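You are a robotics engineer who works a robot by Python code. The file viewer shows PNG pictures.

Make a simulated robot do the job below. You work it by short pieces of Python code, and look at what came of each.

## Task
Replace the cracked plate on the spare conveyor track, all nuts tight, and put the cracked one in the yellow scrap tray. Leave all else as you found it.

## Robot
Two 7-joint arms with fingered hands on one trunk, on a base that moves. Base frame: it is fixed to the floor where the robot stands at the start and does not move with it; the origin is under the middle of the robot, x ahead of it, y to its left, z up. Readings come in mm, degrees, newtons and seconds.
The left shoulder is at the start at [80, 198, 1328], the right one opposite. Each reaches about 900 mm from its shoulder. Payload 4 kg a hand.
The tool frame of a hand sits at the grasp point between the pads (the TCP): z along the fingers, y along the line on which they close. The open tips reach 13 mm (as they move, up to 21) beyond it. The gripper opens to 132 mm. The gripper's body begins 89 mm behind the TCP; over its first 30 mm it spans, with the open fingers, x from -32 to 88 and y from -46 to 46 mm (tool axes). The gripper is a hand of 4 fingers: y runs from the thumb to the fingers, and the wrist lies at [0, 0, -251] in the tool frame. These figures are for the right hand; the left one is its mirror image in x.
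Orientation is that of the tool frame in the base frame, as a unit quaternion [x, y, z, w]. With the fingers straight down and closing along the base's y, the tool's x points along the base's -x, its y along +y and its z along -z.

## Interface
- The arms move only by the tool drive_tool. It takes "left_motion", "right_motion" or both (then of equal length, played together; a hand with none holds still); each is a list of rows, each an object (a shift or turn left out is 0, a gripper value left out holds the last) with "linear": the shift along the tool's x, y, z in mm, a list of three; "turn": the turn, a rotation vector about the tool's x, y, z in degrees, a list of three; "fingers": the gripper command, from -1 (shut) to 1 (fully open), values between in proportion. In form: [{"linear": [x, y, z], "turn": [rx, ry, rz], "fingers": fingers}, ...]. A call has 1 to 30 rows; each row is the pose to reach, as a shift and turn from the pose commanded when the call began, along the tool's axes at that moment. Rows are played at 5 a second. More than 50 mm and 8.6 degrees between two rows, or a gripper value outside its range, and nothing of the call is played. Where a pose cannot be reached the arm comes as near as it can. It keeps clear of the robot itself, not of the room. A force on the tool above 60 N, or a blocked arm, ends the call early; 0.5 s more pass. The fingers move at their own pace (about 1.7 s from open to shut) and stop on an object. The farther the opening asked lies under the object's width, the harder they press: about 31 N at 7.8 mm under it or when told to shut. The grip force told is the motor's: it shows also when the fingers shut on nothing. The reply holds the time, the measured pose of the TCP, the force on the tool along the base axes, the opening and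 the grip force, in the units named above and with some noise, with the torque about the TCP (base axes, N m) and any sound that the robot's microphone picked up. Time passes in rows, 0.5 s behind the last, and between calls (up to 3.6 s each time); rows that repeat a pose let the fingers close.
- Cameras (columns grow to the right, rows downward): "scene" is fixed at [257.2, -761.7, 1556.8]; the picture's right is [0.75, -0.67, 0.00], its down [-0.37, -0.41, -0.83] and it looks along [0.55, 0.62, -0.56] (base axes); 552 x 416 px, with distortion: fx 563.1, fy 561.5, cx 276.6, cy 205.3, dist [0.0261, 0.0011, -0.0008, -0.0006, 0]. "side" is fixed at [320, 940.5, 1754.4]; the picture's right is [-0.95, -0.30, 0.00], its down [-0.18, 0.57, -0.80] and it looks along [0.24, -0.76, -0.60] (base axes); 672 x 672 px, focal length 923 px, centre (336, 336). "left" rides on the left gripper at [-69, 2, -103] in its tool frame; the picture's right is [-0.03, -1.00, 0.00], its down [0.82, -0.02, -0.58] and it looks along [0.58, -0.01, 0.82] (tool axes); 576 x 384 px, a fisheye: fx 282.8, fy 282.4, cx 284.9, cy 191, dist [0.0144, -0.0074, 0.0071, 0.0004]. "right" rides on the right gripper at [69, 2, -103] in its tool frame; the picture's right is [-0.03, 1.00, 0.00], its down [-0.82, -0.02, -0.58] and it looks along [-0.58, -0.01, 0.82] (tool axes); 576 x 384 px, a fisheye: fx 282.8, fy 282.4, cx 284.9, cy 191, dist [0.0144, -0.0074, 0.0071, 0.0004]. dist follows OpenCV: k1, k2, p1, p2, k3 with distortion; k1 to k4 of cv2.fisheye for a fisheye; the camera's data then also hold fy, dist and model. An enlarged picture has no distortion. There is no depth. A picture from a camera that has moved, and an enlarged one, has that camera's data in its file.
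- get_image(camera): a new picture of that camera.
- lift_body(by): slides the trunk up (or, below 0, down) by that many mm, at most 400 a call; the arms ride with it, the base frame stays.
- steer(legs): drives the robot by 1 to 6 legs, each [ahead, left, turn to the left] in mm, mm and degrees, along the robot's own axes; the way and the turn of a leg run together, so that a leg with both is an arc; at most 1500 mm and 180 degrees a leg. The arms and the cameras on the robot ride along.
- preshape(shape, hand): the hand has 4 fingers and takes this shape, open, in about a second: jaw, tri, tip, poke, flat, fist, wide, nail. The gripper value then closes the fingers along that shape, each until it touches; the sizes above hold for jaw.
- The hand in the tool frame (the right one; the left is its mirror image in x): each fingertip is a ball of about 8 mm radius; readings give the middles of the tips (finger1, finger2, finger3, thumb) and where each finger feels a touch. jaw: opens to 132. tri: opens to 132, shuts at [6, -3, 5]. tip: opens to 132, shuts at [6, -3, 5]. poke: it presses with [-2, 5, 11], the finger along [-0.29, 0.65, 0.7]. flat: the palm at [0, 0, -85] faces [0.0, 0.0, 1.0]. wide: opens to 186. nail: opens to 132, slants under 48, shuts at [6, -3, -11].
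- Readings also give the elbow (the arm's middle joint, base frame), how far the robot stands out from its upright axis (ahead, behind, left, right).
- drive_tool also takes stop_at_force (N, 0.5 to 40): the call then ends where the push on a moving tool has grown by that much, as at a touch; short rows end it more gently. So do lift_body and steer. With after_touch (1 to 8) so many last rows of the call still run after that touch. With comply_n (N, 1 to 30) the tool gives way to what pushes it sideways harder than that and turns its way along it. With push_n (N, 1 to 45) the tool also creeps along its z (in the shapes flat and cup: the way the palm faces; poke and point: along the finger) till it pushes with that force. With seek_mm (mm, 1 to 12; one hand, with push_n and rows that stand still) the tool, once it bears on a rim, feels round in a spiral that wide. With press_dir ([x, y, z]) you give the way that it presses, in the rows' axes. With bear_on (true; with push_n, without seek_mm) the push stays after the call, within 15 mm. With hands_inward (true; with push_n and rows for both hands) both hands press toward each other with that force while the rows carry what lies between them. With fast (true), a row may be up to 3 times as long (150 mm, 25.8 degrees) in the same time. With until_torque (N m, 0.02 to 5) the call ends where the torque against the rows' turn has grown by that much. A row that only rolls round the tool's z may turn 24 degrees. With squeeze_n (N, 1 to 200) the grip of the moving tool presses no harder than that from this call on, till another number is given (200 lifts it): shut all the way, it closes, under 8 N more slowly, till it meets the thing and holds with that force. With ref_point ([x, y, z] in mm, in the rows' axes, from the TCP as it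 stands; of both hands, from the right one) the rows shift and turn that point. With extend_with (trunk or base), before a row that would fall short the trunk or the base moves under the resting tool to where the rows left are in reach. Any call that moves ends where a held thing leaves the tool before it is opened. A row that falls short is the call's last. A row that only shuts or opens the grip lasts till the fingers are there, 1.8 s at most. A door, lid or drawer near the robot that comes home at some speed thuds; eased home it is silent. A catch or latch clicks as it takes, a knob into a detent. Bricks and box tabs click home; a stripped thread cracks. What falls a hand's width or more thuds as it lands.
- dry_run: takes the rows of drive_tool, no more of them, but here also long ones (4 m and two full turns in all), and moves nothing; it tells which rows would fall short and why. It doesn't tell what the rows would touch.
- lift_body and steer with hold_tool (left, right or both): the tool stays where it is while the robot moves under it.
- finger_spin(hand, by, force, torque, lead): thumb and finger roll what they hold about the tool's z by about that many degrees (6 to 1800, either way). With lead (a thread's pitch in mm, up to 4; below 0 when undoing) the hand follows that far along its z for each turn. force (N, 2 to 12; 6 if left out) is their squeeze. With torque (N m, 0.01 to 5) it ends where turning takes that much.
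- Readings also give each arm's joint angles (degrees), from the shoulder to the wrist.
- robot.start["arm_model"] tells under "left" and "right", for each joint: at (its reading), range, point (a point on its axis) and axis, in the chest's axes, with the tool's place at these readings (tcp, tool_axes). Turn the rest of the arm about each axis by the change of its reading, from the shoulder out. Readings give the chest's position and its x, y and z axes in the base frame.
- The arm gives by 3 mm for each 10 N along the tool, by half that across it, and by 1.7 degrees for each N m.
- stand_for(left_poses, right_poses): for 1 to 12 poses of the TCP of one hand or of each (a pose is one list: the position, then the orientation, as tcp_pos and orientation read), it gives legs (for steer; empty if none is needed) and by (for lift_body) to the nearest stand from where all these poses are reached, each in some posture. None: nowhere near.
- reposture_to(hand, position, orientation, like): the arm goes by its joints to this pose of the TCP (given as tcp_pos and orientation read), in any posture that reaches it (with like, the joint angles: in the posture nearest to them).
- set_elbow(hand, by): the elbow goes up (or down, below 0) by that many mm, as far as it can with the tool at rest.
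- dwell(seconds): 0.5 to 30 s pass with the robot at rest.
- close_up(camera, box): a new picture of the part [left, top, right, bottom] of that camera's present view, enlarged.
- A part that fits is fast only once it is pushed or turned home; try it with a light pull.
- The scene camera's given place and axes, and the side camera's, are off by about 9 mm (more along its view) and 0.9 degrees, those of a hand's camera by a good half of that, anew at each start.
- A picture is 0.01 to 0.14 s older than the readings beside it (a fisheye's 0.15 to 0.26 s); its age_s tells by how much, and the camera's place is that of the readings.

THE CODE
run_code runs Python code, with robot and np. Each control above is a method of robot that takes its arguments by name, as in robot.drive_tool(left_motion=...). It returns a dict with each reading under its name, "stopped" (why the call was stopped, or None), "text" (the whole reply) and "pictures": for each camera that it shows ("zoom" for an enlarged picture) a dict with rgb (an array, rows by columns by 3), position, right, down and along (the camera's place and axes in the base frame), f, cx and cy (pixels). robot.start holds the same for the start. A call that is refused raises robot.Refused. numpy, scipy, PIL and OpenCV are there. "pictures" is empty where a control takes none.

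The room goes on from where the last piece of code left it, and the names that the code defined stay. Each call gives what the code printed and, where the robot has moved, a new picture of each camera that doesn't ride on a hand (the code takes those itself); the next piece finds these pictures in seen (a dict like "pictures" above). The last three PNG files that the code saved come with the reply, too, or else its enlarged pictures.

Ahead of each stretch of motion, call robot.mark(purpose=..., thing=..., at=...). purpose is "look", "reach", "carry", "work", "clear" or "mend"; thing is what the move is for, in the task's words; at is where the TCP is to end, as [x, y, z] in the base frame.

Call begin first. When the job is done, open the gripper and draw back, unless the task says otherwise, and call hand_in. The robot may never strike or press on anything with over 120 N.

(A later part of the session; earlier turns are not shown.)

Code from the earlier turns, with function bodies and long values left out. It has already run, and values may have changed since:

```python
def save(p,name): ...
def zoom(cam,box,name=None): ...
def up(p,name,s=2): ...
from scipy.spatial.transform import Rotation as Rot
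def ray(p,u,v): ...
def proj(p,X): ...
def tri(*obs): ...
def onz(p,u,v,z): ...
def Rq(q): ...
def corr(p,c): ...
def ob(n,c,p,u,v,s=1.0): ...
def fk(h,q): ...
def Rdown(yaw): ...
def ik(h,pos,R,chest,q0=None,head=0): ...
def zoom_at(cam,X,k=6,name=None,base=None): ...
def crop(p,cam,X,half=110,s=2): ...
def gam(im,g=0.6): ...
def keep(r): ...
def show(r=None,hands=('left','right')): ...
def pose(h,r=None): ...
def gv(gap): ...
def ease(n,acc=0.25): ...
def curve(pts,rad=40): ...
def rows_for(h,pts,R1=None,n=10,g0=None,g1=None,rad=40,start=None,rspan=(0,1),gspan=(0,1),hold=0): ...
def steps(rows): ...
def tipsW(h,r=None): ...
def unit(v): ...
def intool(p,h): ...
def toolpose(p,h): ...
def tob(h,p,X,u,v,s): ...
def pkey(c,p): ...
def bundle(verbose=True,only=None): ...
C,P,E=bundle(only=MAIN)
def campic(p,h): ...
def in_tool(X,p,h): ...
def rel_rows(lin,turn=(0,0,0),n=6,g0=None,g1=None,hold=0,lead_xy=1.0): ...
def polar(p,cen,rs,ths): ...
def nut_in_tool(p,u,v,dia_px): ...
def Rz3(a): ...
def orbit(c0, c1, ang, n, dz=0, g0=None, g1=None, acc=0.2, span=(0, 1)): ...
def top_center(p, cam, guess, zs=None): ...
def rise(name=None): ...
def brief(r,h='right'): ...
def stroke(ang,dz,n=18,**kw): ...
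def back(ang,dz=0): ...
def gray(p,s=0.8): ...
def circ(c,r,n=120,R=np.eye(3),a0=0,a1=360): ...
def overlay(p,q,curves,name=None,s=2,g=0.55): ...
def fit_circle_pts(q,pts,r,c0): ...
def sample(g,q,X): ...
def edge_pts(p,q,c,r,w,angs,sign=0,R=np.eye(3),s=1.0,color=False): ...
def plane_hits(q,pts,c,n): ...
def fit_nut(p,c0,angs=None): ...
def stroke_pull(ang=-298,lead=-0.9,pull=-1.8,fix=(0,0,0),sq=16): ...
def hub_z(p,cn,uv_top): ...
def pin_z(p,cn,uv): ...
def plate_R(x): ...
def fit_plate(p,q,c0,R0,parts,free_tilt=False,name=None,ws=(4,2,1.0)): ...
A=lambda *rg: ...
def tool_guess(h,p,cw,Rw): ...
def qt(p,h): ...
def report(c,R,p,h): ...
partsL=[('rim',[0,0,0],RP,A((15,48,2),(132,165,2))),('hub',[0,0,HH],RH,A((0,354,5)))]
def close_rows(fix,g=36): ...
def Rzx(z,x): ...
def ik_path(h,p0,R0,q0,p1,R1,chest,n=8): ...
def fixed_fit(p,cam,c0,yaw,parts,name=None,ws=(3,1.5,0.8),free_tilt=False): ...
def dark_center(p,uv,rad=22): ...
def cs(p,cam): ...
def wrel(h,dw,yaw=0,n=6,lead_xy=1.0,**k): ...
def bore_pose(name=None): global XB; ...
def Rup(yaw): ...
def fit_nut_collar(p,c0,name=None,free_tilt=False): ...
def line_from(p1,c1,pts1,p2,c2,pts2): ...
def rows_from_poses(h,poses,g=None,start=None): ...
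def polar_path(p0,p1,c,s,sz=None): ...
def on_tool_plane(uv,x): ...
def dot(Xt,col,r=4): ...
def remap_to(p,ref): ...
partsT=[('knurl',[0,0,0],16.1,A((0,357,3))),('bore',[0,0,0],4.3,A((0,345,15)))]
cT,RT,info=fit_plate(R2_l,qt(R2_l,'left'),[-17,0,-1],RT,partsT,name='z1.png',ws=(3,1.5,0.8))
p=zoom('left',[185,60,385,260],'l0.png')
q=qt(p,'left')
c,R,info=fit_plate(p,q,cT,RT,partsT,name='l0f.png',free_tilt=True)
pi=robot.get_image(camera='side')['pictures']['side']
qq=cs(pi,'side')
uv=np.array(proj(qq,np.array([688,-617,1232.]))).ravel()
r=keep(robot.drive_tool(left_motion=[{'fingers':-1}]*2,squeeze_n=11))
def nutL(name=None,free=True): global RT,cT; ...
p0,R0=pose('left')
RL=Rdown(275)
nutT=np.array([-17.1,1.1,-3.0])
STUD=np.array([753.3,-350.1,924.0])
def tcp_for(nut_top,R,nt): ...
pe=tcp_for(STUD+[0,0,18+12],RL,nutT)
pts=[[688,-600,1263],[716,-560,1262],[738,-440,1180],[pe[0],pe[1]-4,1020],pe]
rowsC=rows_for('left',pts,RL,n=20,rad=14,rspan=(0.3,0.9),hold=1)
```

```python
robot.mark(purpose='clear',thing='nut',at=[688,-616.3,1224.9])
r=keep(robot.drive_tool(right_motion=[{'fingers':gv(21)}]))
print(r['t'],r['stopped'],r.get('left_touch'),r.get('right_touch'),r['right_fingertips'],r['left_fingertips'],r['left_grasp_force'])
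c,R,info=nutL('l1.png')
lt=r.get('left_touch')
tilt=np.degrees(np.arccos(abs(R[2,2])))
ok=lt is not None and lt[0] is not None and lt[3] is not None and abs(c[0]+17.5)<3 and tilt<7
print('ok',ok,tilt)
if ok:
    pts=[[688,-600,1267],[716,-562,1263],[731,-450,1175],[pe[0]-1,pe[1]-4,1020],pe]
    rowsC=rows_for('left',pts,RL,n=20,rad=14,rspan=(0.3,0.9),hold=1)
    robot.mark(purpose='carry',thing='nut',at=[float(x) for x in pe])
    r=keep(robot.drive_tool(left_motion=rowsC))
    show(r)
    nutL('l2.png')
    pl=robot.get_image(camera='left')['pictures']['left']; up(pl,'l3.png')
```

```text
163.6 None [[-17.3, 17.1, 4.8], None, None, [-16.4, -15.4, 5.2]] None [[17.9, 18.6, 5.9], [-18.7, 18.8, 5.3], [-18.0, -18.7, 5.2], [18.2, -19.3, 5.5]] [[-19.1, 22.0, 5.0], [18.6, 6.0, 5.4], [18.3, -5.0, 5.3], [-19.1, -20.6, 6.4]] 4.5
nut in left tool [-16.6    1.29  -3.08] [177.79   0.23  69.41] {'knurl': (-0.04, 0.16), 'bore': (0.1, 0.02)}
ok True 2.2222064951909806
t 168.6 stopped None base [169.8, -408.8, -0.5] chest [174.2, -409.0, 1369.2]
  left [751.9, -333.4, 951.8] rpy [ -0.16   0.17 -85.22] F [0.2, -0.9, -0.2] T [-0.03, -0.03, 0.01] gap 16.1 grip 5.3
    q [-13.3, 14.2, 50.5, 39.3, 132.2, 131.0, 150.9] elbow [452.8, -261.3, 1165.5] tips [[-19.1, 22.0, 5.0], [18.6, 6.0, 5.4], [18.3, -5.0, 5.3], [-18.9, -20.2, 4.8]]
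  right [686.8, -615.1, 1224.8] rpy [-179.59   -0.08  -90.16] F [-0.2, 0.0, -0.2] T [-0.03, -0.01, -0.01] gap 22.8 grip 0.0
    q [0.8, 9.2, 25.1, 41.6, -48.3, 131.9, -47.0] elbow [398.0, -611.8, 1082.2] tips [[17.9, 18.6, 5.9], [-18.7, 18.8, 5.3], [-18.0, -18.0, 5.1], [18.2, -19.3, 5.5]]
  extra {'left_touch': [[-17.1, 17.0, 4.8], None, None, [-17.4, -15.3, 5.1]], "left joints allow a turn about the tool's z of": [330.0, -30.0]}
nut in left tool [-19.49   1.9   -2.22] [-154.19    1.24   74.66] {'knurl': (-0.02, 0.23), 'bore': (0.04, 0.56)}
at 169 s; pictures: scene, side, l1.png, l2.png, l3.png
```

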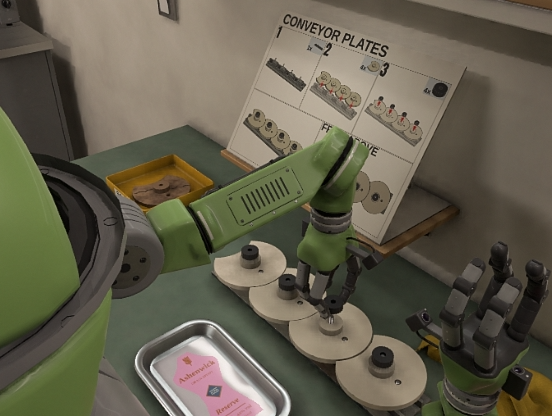

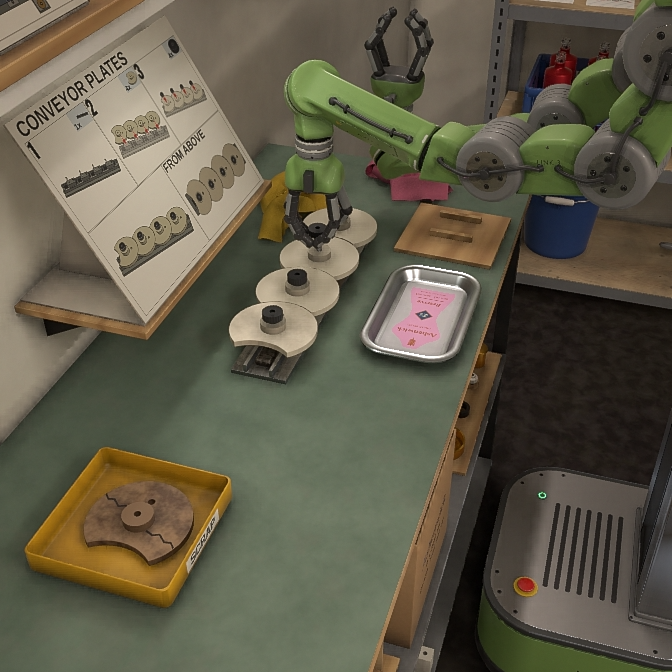

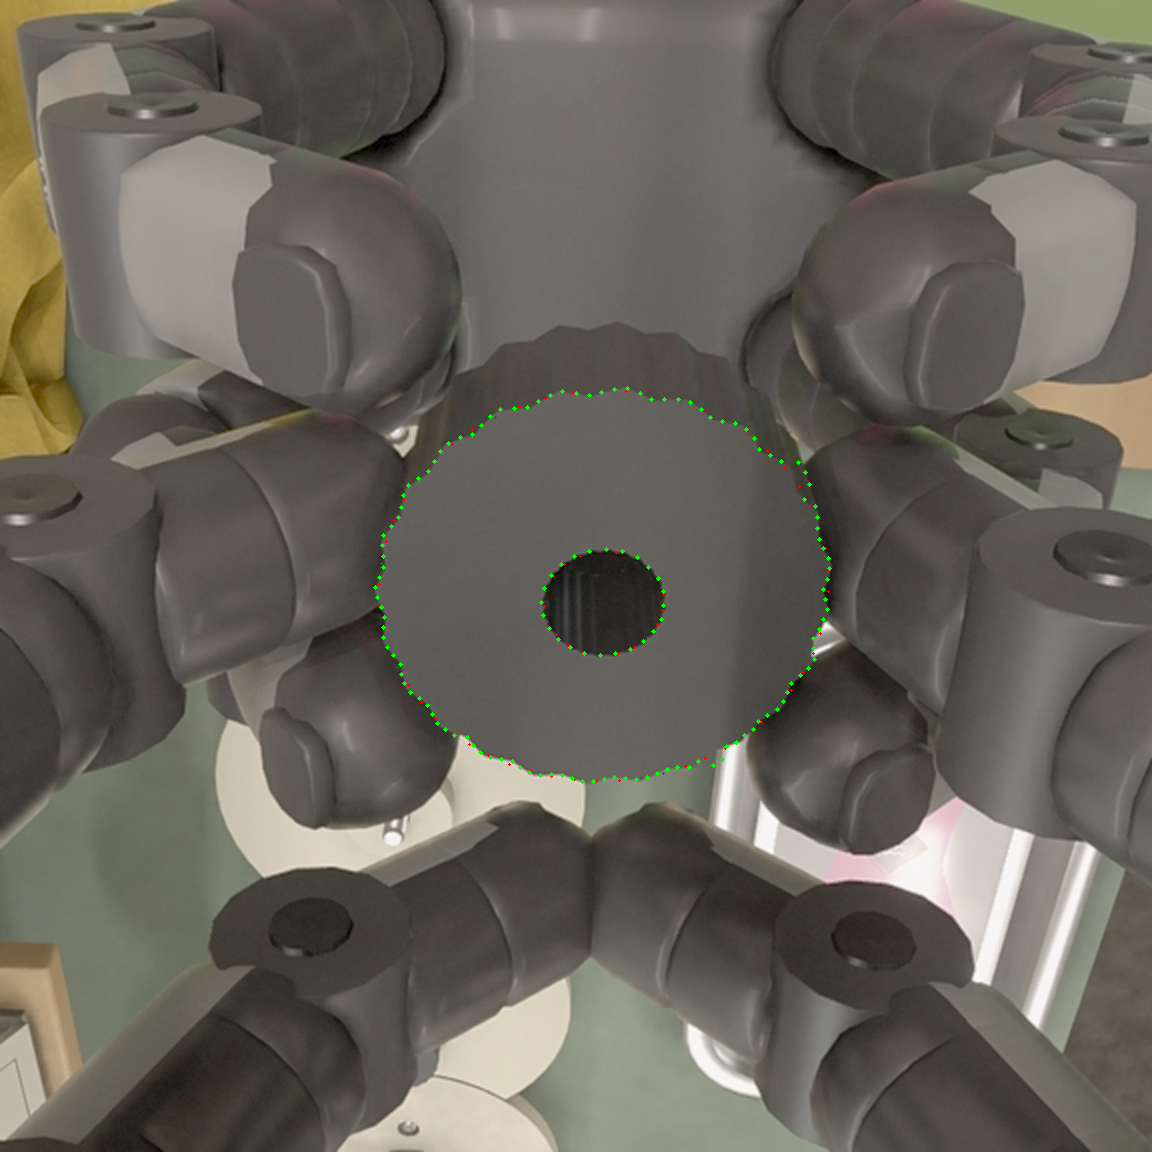

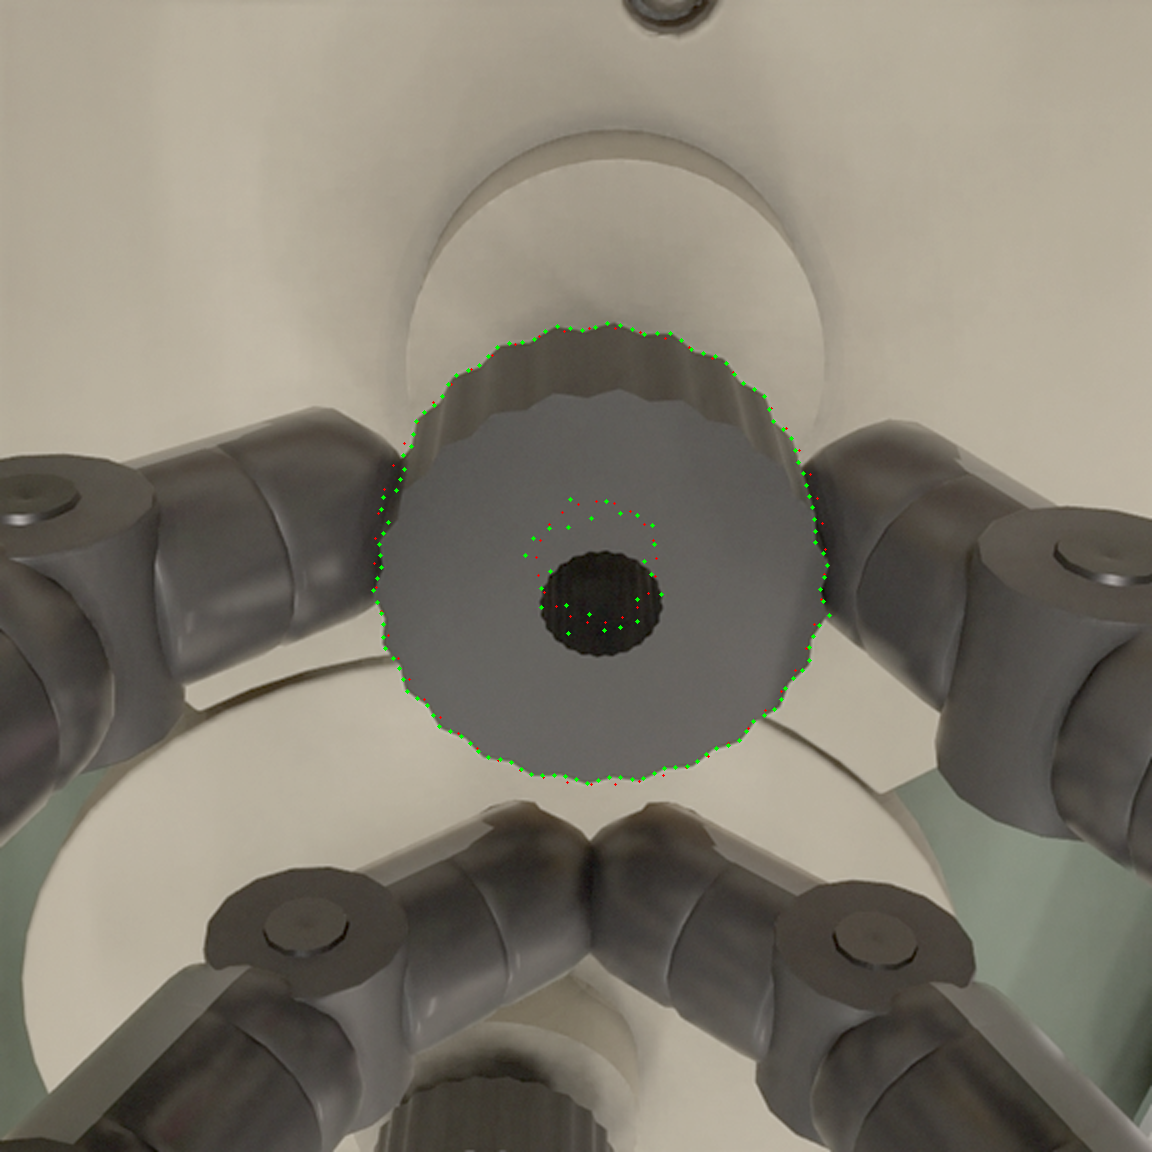

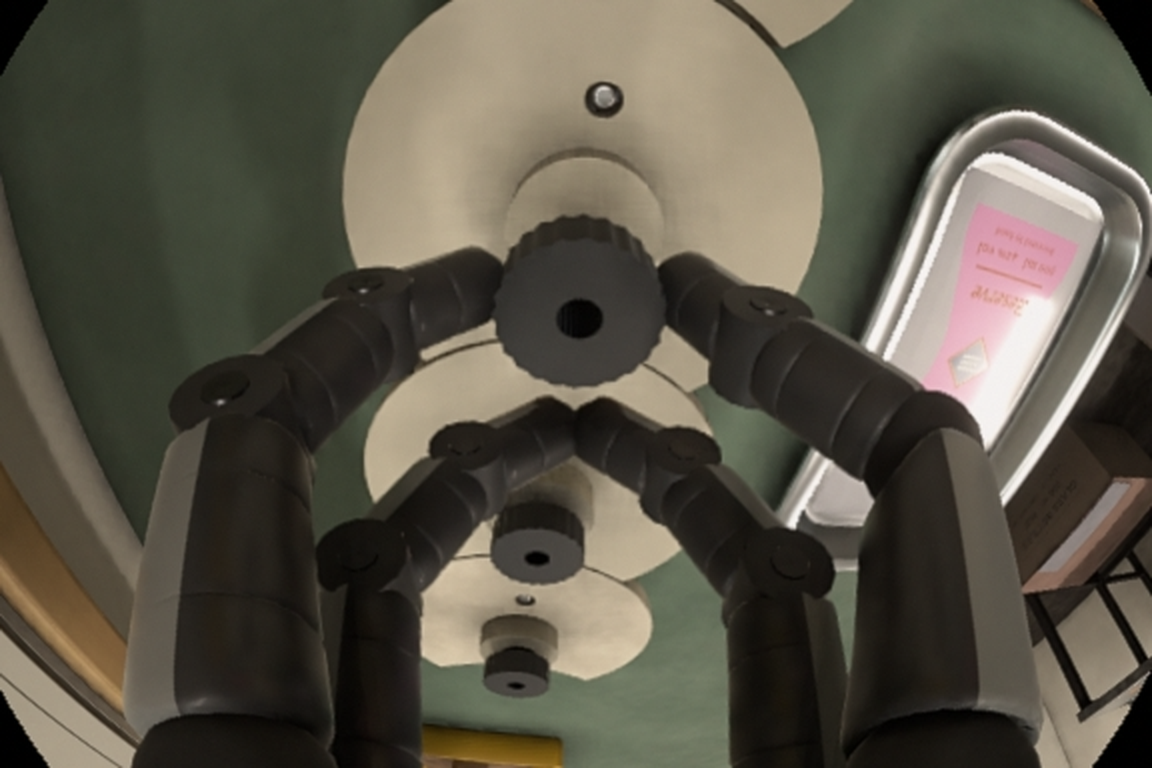

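```python
p=zoom('left',[185,60,385,260]); q=qt(p,'left')
cT,RT,info=fit_plate(p,q,[-16.6,1.4,-3.0],Rot.from_euler('xyz',[178,0,69],degrees=True).as_matrix(),partsT,name='l2.png',free_tilt=True,ws=(1.2,0.8))
print(cT,RT[:,2],info)
print([(a,b,c_,d.min(),d.max(),len(d)) for a,b,c_,d in partsL])
pl,Rl=pose('left')
print('stud hub top in tool',Rl.T@(np.array([753.3,-350.1,910.9])-pl),'plate top',Rl.T@(np.array([753.3,-350.1,898.4])-pl))
print({k:np.round(v,1) for k,v in P.items()})
p2=zoom('left',[150,0,430,280],'l3.png')
```

```text
[-16.46   1.41  -2.89] [ 0.04 -0.02 -1.  ] {'knurl': (-0.01, 0.18), 'bore': (0.11, 0.04)}
[('rim', [0, 0, 0], 67.2, np.float64(15.0), np.float64(164.0), 34), ('hub', [0, 0, 12.5], 20.0, np.float64(0.0), np.float64(350.0), 71)]
stud hub top in tool [-16.88   0.11  40.85] plate top [-16.92   0.15  53.35]
{'lf1': array([475.8,  39.2, 987.8]), 'lf2': array([439.1,  39.8, 988.2]), 'rf0': array([ 335. , -322.9,  987.2]), 'rf1': array([ 370.6, -322.3,  986. ]), 'rf2': array([ 370.1, -471.1,  985.9]), 'rf3': array([ 334.9, -470.8,  987.1]), 'B1': array([ 652. , -476.6,  858. ]), 'B2': array([ 642.5, -655.3,  857.9]), 'B3': array([ 473.5, -467.4,  858. ]), 'F1': array([ 885.3, -180.7, 1080.5]), 'H1a': array([802. , -82.8, 898.3]), 'H1b': array([717.5, -80.1, 898.4]), 'H3a': array([ 796.5, -299. ,  898.4]), 'H3b': array([ 711.5, -296.4,  898.4]), 'H4a': array([ 794.3, -406.7,  898.4]), 'H4b': array([ 708.8, -404.3,  898.4]), 'L1': array([707.2, 306.9, 876.1]), 'L2': array([705.6, 216.4, 876.2]), 'L3': array([705.3, 216.8, 856.8]), 'N1': array([ 758.9, -133.7,  928.9]), 'N2': array([ 755.8, -241.8,  928.9]), 'N3': array([ 753.4, -350.1,  928.7]), 'N4': array([ 750.5, -458.2,  928.9]), 'P1': array([ 757.9, -167. ,  898.4]), 'P2': array([ 754.9, -275.3,  898.4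]), 'P3': array([ 752.6, -383.4,  898.4]), 'P4': array([ 749.9, -491.6,  898.4]), 'R1': array([715.7, -65.7, 855.6]), 'S1': array([ 852.3,   76.6, 1018.6]), 'S2': array([ 843.1, -370.4, 1018.7]), 'SH': array([ 603.4, -511.2,  880.4]), 'SH2': array([ 518.6, -506.3,  880.4]), 'SHUB': array([ 557.8, -561.4,  892.8]), 'SP': array([ 556.1, -594.2,  880.4]), 'T1': array([711.4, 353.3, 882.2]), 'T2': array([708.2, 168.8, 882.2]), 'T3': array([891.6, 165.4, 882.2]), 'T4': array([896.5, 348.5, 882.2]), 'bs1': array([ 189.4, -155. ,  249.2]), 'bs2': array([ 152.2, -192. ,  249.6]), 'bs3': array([ 104.8, -203.9,  250.2]), 'bs4': array([203.7, 104.5, 251.2]), 'clip': array([ 482.1, -163.8,  122.9]), 'led': array([ 141.5, -128. ,  248.6]), 'lowshelf': array([ 445.8, -792.5,   78.1]), 'wood': array([ 465.6, -379.9,  426.2])}
at 169 s; pictures: l2.png, l3.png
```

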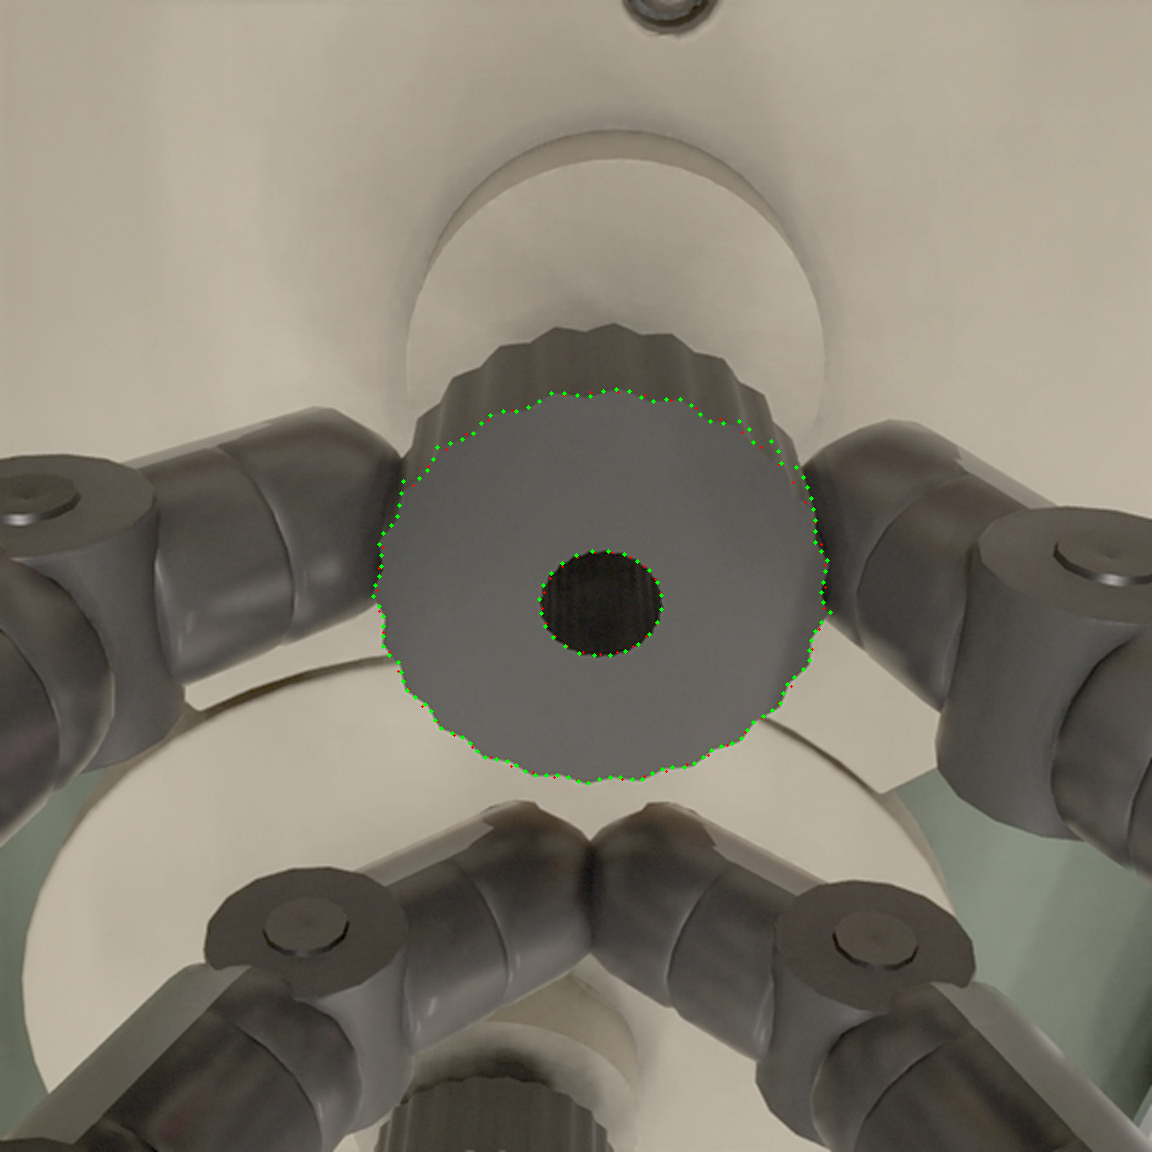

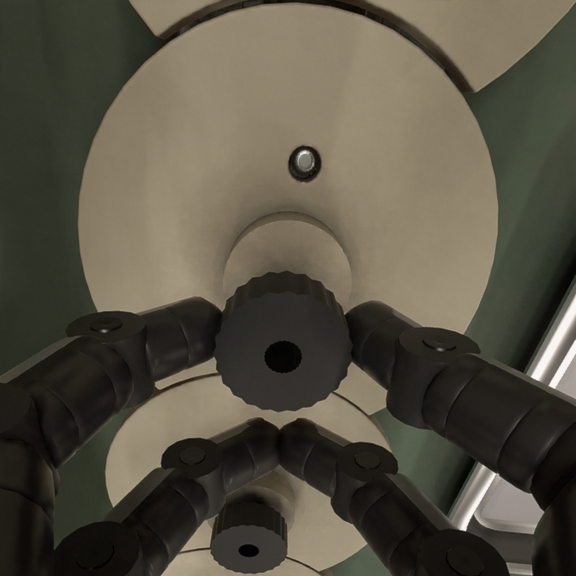

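```python
q2=qt(p2,'left')
Rp=Rl.T  # world axes in tool frame
parts=[('rim',[0,0,0],67.2,np.r_[np.arange(160,255,3),np.arange(290,385,3)]),('hub',[0,0,12.5],20.0,np.arange(195,345,5.))]
cP,RP,info=fit_plate(p2,q2,[-16.9,0.15,53.35],Rp,parts,name='l3.png',ws=(2.5,1.5,0.9))
print(cP,info)
ph=zoom('left',[235,70,335,170]); qh=qt(ph,'left')
cH,RH,info=fit_plate(ph,qh,[-16.9,0.15,53.35],Rp,[('hub',[0,0,12.5],20.0,np.arange(195,345,3.)),('hubb',[0,0,0],20.0,np.arange(235,315,3.))],name='l4.png',ws=(0.9,0.6))
print(cH,info)
nb=cT-18*RT[:,2]; print('nut bottom in tool',nb)
```

```text
[-17.82  -0.13  50.99] {'rim': (-0.0, 0.06), 'hub': (-0.06, 0.09)}
[-17.34  -0.15  52.48] {'hub': (0.04, 0.02), 'hubb': (-0.06, 0.02)}
nut bottom in tool [-17.12   1.86  15.09]
at 169 s; pictures: l3.png, l4.png
```

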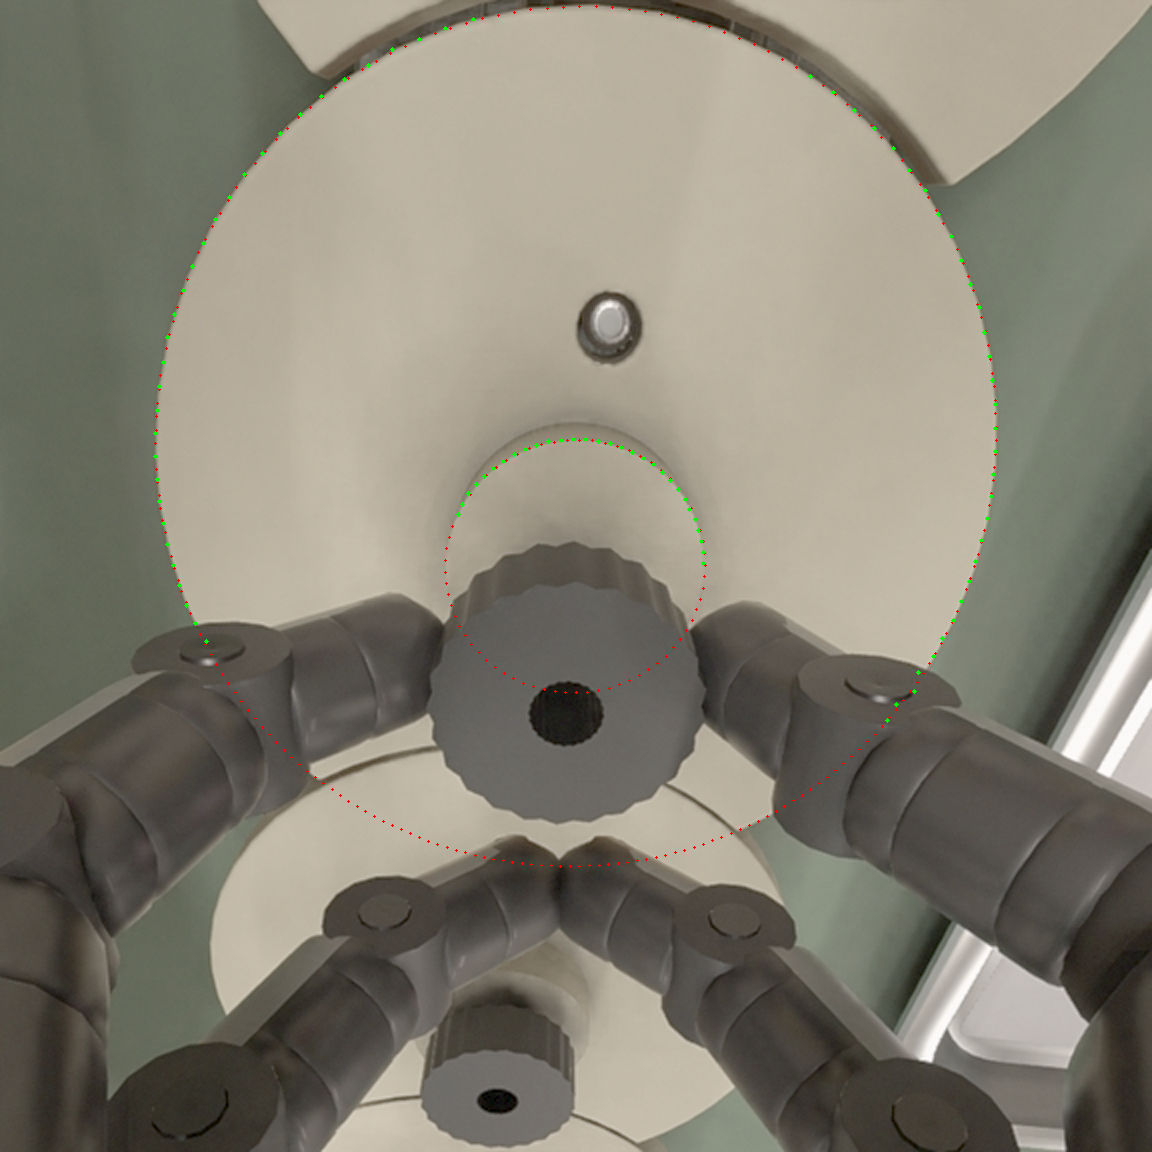

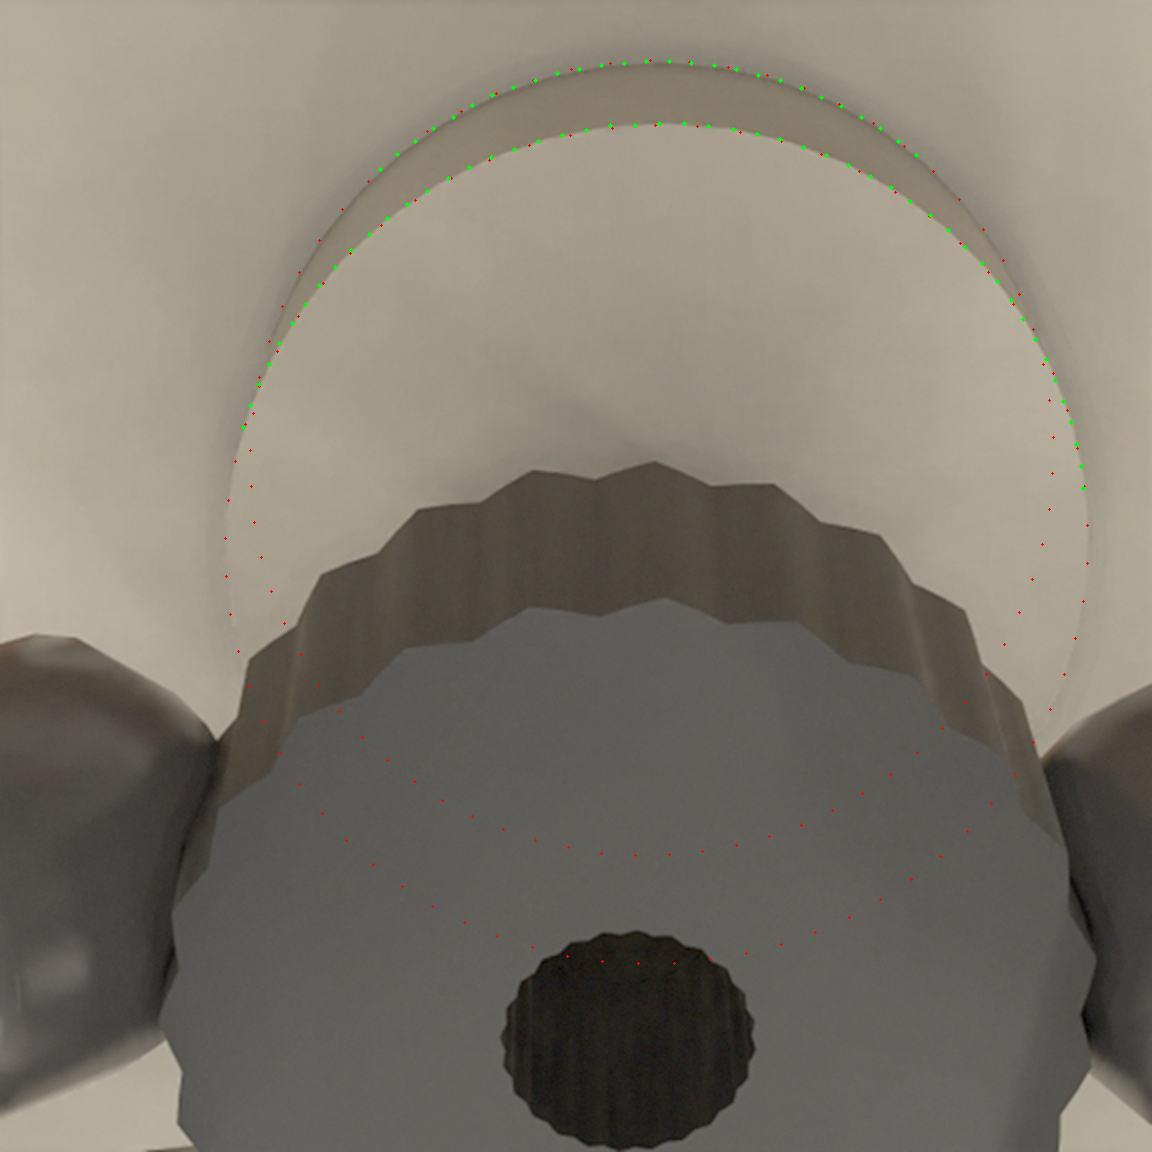

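```python
Rn=Rp.copy()
partsT2=[('knurl',[0,0,0],16.1,np.arange(0,360,3.)),('bore',[0,0,0],4.4,np.arange(0,360,10.)),('kbot',[0,0,-12],16.1,np.arange(215,335,2.))]
c2,R2,info=fit_plate(p,q,cT,Rn,partsT2,name='l2.png',free_tilt=True,ws=(1.2,0.8))
print(c2,R2[:,2],info,'bottom',c2-18*R2[:,2], 'world up in tool',Rp[:,2])
```

```text
[-16.28   1.43  -2.61] [ 0.03 -0.02 -1.  ] {'knurl': (0.03, 0.18), 'bore': (-0.03, 0.03), 'kbot': (-0.0, 0.17)} bottom [-16.86   1.78  15.38] world up in tool [ 0. -0. -1.]
at 169 s; pictures: l2.png
```

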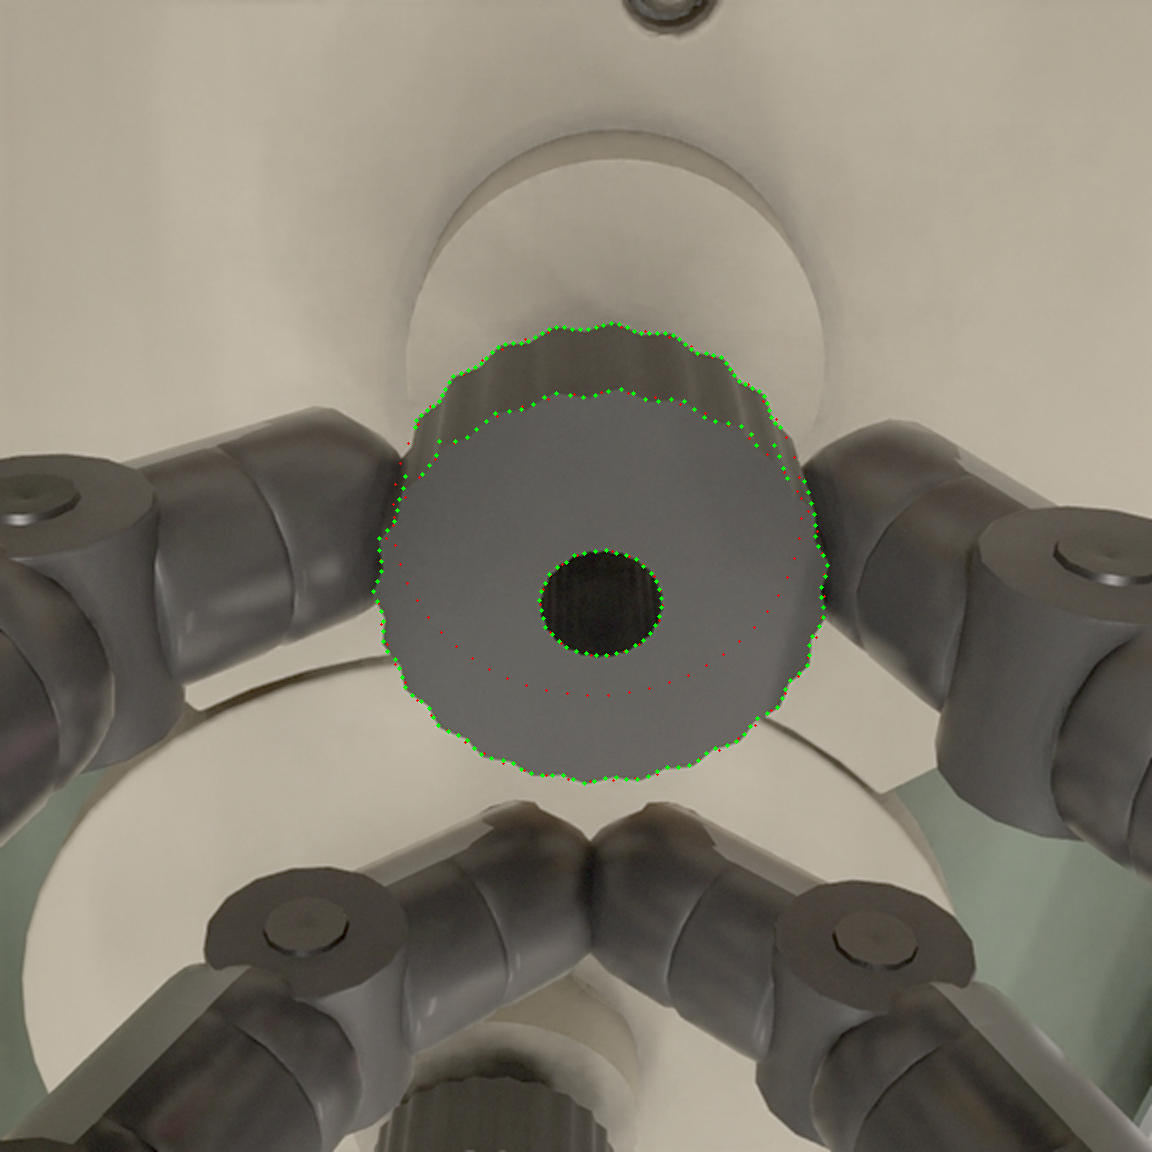

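```python
cT,RT=c2,R2
def meas(name=None,dz=0):
    global cT,RT,cH
    pl,Rl=pose('left')
    p=zoom('left',[185,60,385,260]); q=qt(p,'left')
    cT,RT,i1=fit_plate(p,q,cT,Rl.T if False else RT,partsT2,name=name,free_tilt=True,ws=(1.2,0.8))
    p2=zoom('left',[140,0,440,300]); q2=qt(p2,'left')
    g=Rl.T@(np.array([753.3,-350.1,898.4+1.5])-pl)
    cP,_,i2=fit_plate(p2,q2,g,Rl.T,[('rim',[0,0,0],67.2,np.r_[np.arange(170,255,3),np.arange(290,380,3)]),('hub',[0,0,12.5],20.0,np.arange(225,315,5.))],name=name and 'b'+name,ws=(2.5,1.5,0.9))
    nb=cT-18*RT[:,2]
    print('nut top',cT,'axis',RT[:,2],'bottom',nb,'| plate',cP,'kin',g,i1,i2)
    return nb,cP
robot.mark(purpose='carry',thing='nut',at=[750.0,-333.3,930.5])
r=keep(robot.drive_tool(left_motion=rel_rows([-0.4,-1.8,9],n=4,lead_xy=0.6,hold=1)));brief(r,'left')
nb,cP=meas('l2.png')
```

```text
169.7 None [751.0, -333.1, 942.4] yaw -85.2 F [-0.1, -0.4, 0.8] T [0.03, -0.01, -0.01] gap 16.1 5.0 q [-13.4, 13.9, 49.3, 40.0, 133.0, 129.7, 151.9]
nut top [-16.29   1.44  -2.62] axis [ 0.03 -0.02 -1.  ] bottom [-16.88   1.75  15.37] | plate [-15.84   1.21  42.96] kin [-17.26   0.99  42.45] {'knurl': (-0.01, 0.17), 'bore': (-0.03, 0.04), 'kbot': (-0.01, 0.16)} {'rim': (-0.0, 0.06), 'hub': (-0.03, 0.05)}
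at 170 s; pictures: scene, side, l2.png, bl2.png
```

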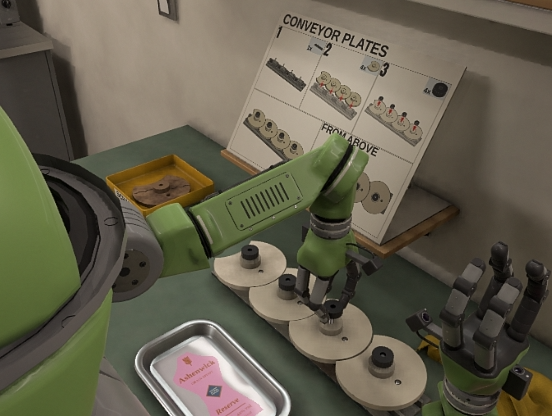

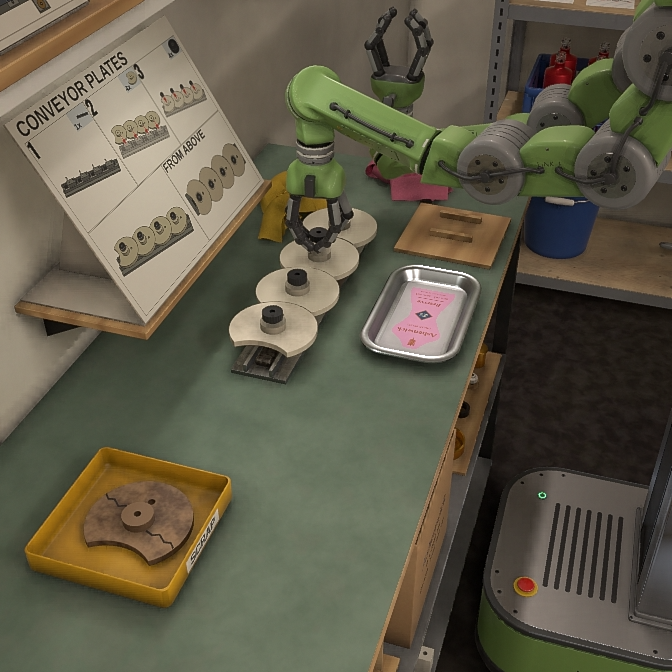

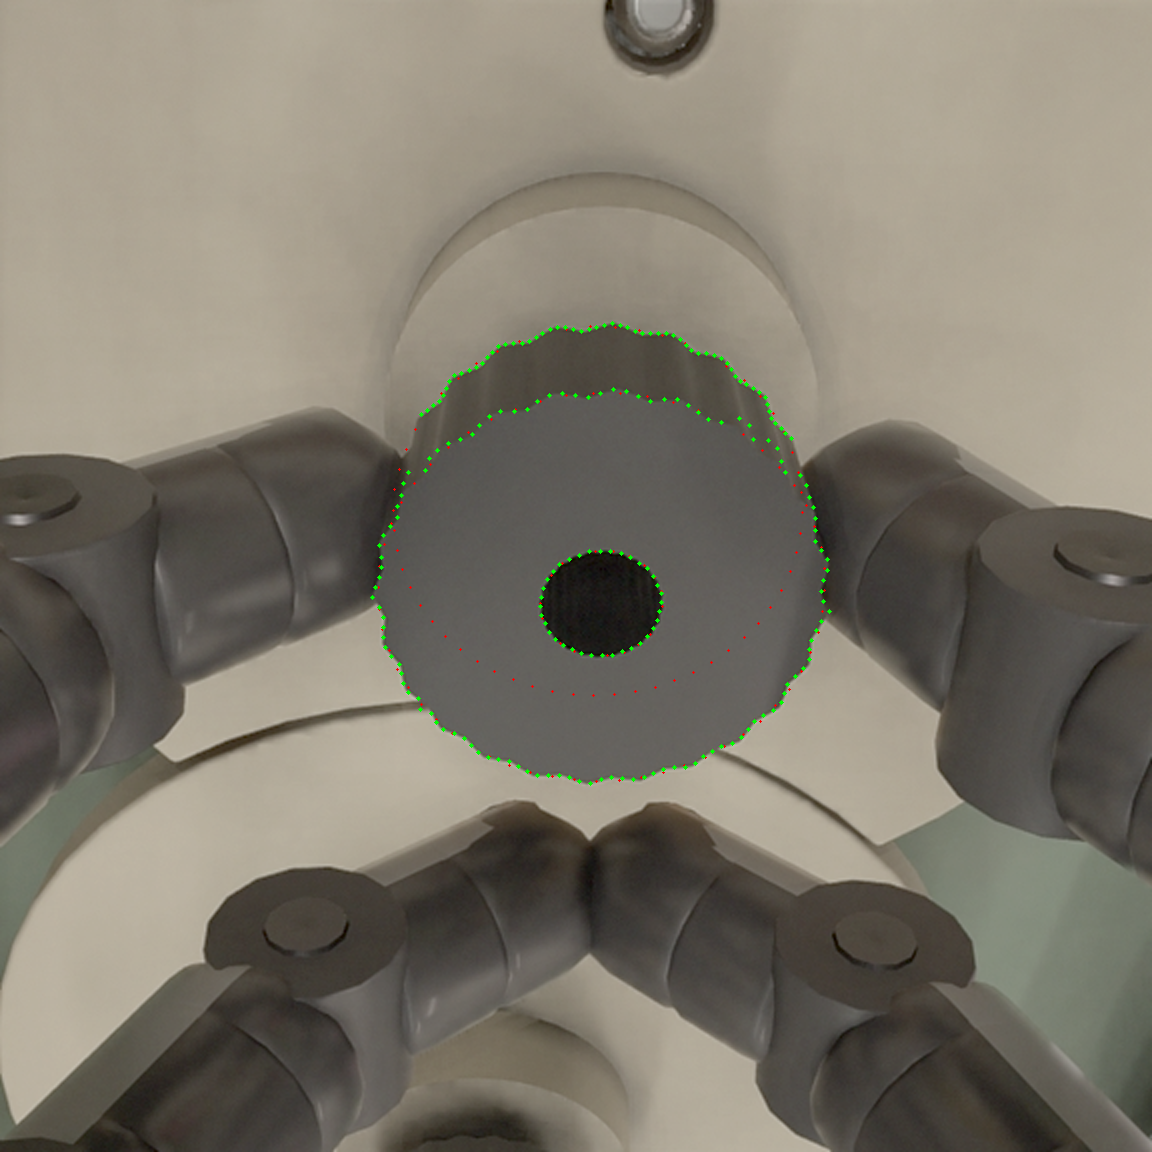

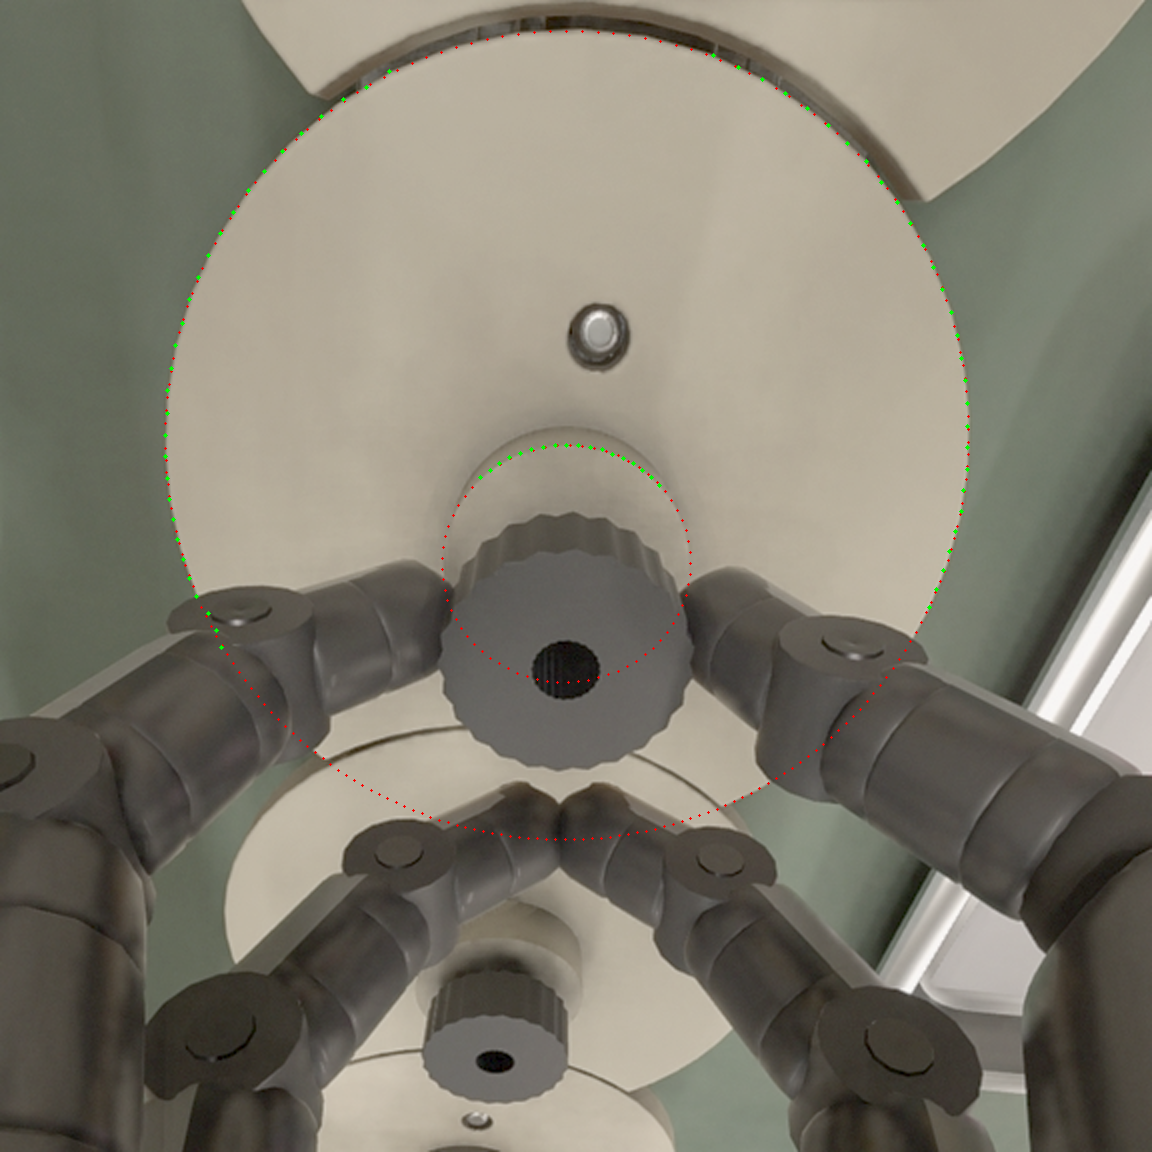

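```python
nb,cP=meas()
d=cP[:2]-nb[:2]; print('offset',d)
d=np.clip(d*0.7,-1.2,1.2)
rows=[{'linear':[round(float(d[0]*min(1,z/2.)),2),round(float(d[1]*min(1,z/2.)),2),z]} for z in [1,2,3.5,5,6.5,8,9.5,10.5,11.5,12.5,13.3,14]]
r=keep(robot.drive_tool(left_motion=rows,stop_at_force=2.5));show(r,['left'])
nb,cP=meas('l2.png')
print('rise by hand cam',cP[2]-cT[2]-30.3)
ps=zoom('scene',[285,270,377,339],'s1.png')
```

```text
nut top [-16.29   1.43  -2.66] axis [ 0.03 -0.01 -1.  ] bottom [-16.89   1.68  15.33] | plate [-15.85   1.2   43.04] kin [-17.26   0.99  42.45] {'knurl': (0.03, 0.18), 'bore': (-0.04, 0.02), 'kbot': (0.0, 0.16)} {'rim': (-0.0, 0.07), 'hub': (-0.07, 0.05)}
offset [ 1.04 -0.47]
t 172.9 stopped stopped in row 12 (left hand): the force on the tool changed by as much as was asked; the commanded pose now lies on the row's line, as far along as the tool got base [169.8, -408.8, -0.5] chest [174.2, -409.3, 1369.1]
  left [751.0, -332.8, 930.4] rpy [ -0.16   0.17 -85.22] F [0.1, -0.7, 0.2] T [0.01, 0.0, -0.02] gap 16.9 grip 6.8
    q [-13.3, 14.0, 47.3, 40.6, 134.4, 127.6, 153.1] elbow [451.8, -260.4, 1156.0] tips [[-17.8, 22.1, 5.0], [18.6, 6.0, 5.4], [18.3, -5.0, 5.3], [-19.4, -20.6, 4.9]]
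  extra {'left_touch': [[-16.9, 17.2, 5.2], None, None, [-16.9, -14.8, 5.1]], "left joints allow a turn about the tool's z of": [330.0, -20.0], 'stopped in row 12 (left hand)': "the force on the tool changed by as much as was asked; the commanded pose now lies on the row's line, as far along as the tool got"}
nut top [-16.77   1.2   -3.16] axis [-0.01 -0.   -1.  ] bottom [-16.67   1.22  14.84] | plate [-16.86   1.51  30.68] kin [-17.52   0.93  30.45] {'knurl': (0.05, 0.16), 'bore': (-0.04, 0.03), 'kbot': (0.01, 0.15)} {'rim': (-0.01, 0.07), 'hub': (0.71, 0.25)}
rise by hand cam 3.538008061522145
at 173 s; pictures: scene, side, l2.png, bl2.png, s1.png
```

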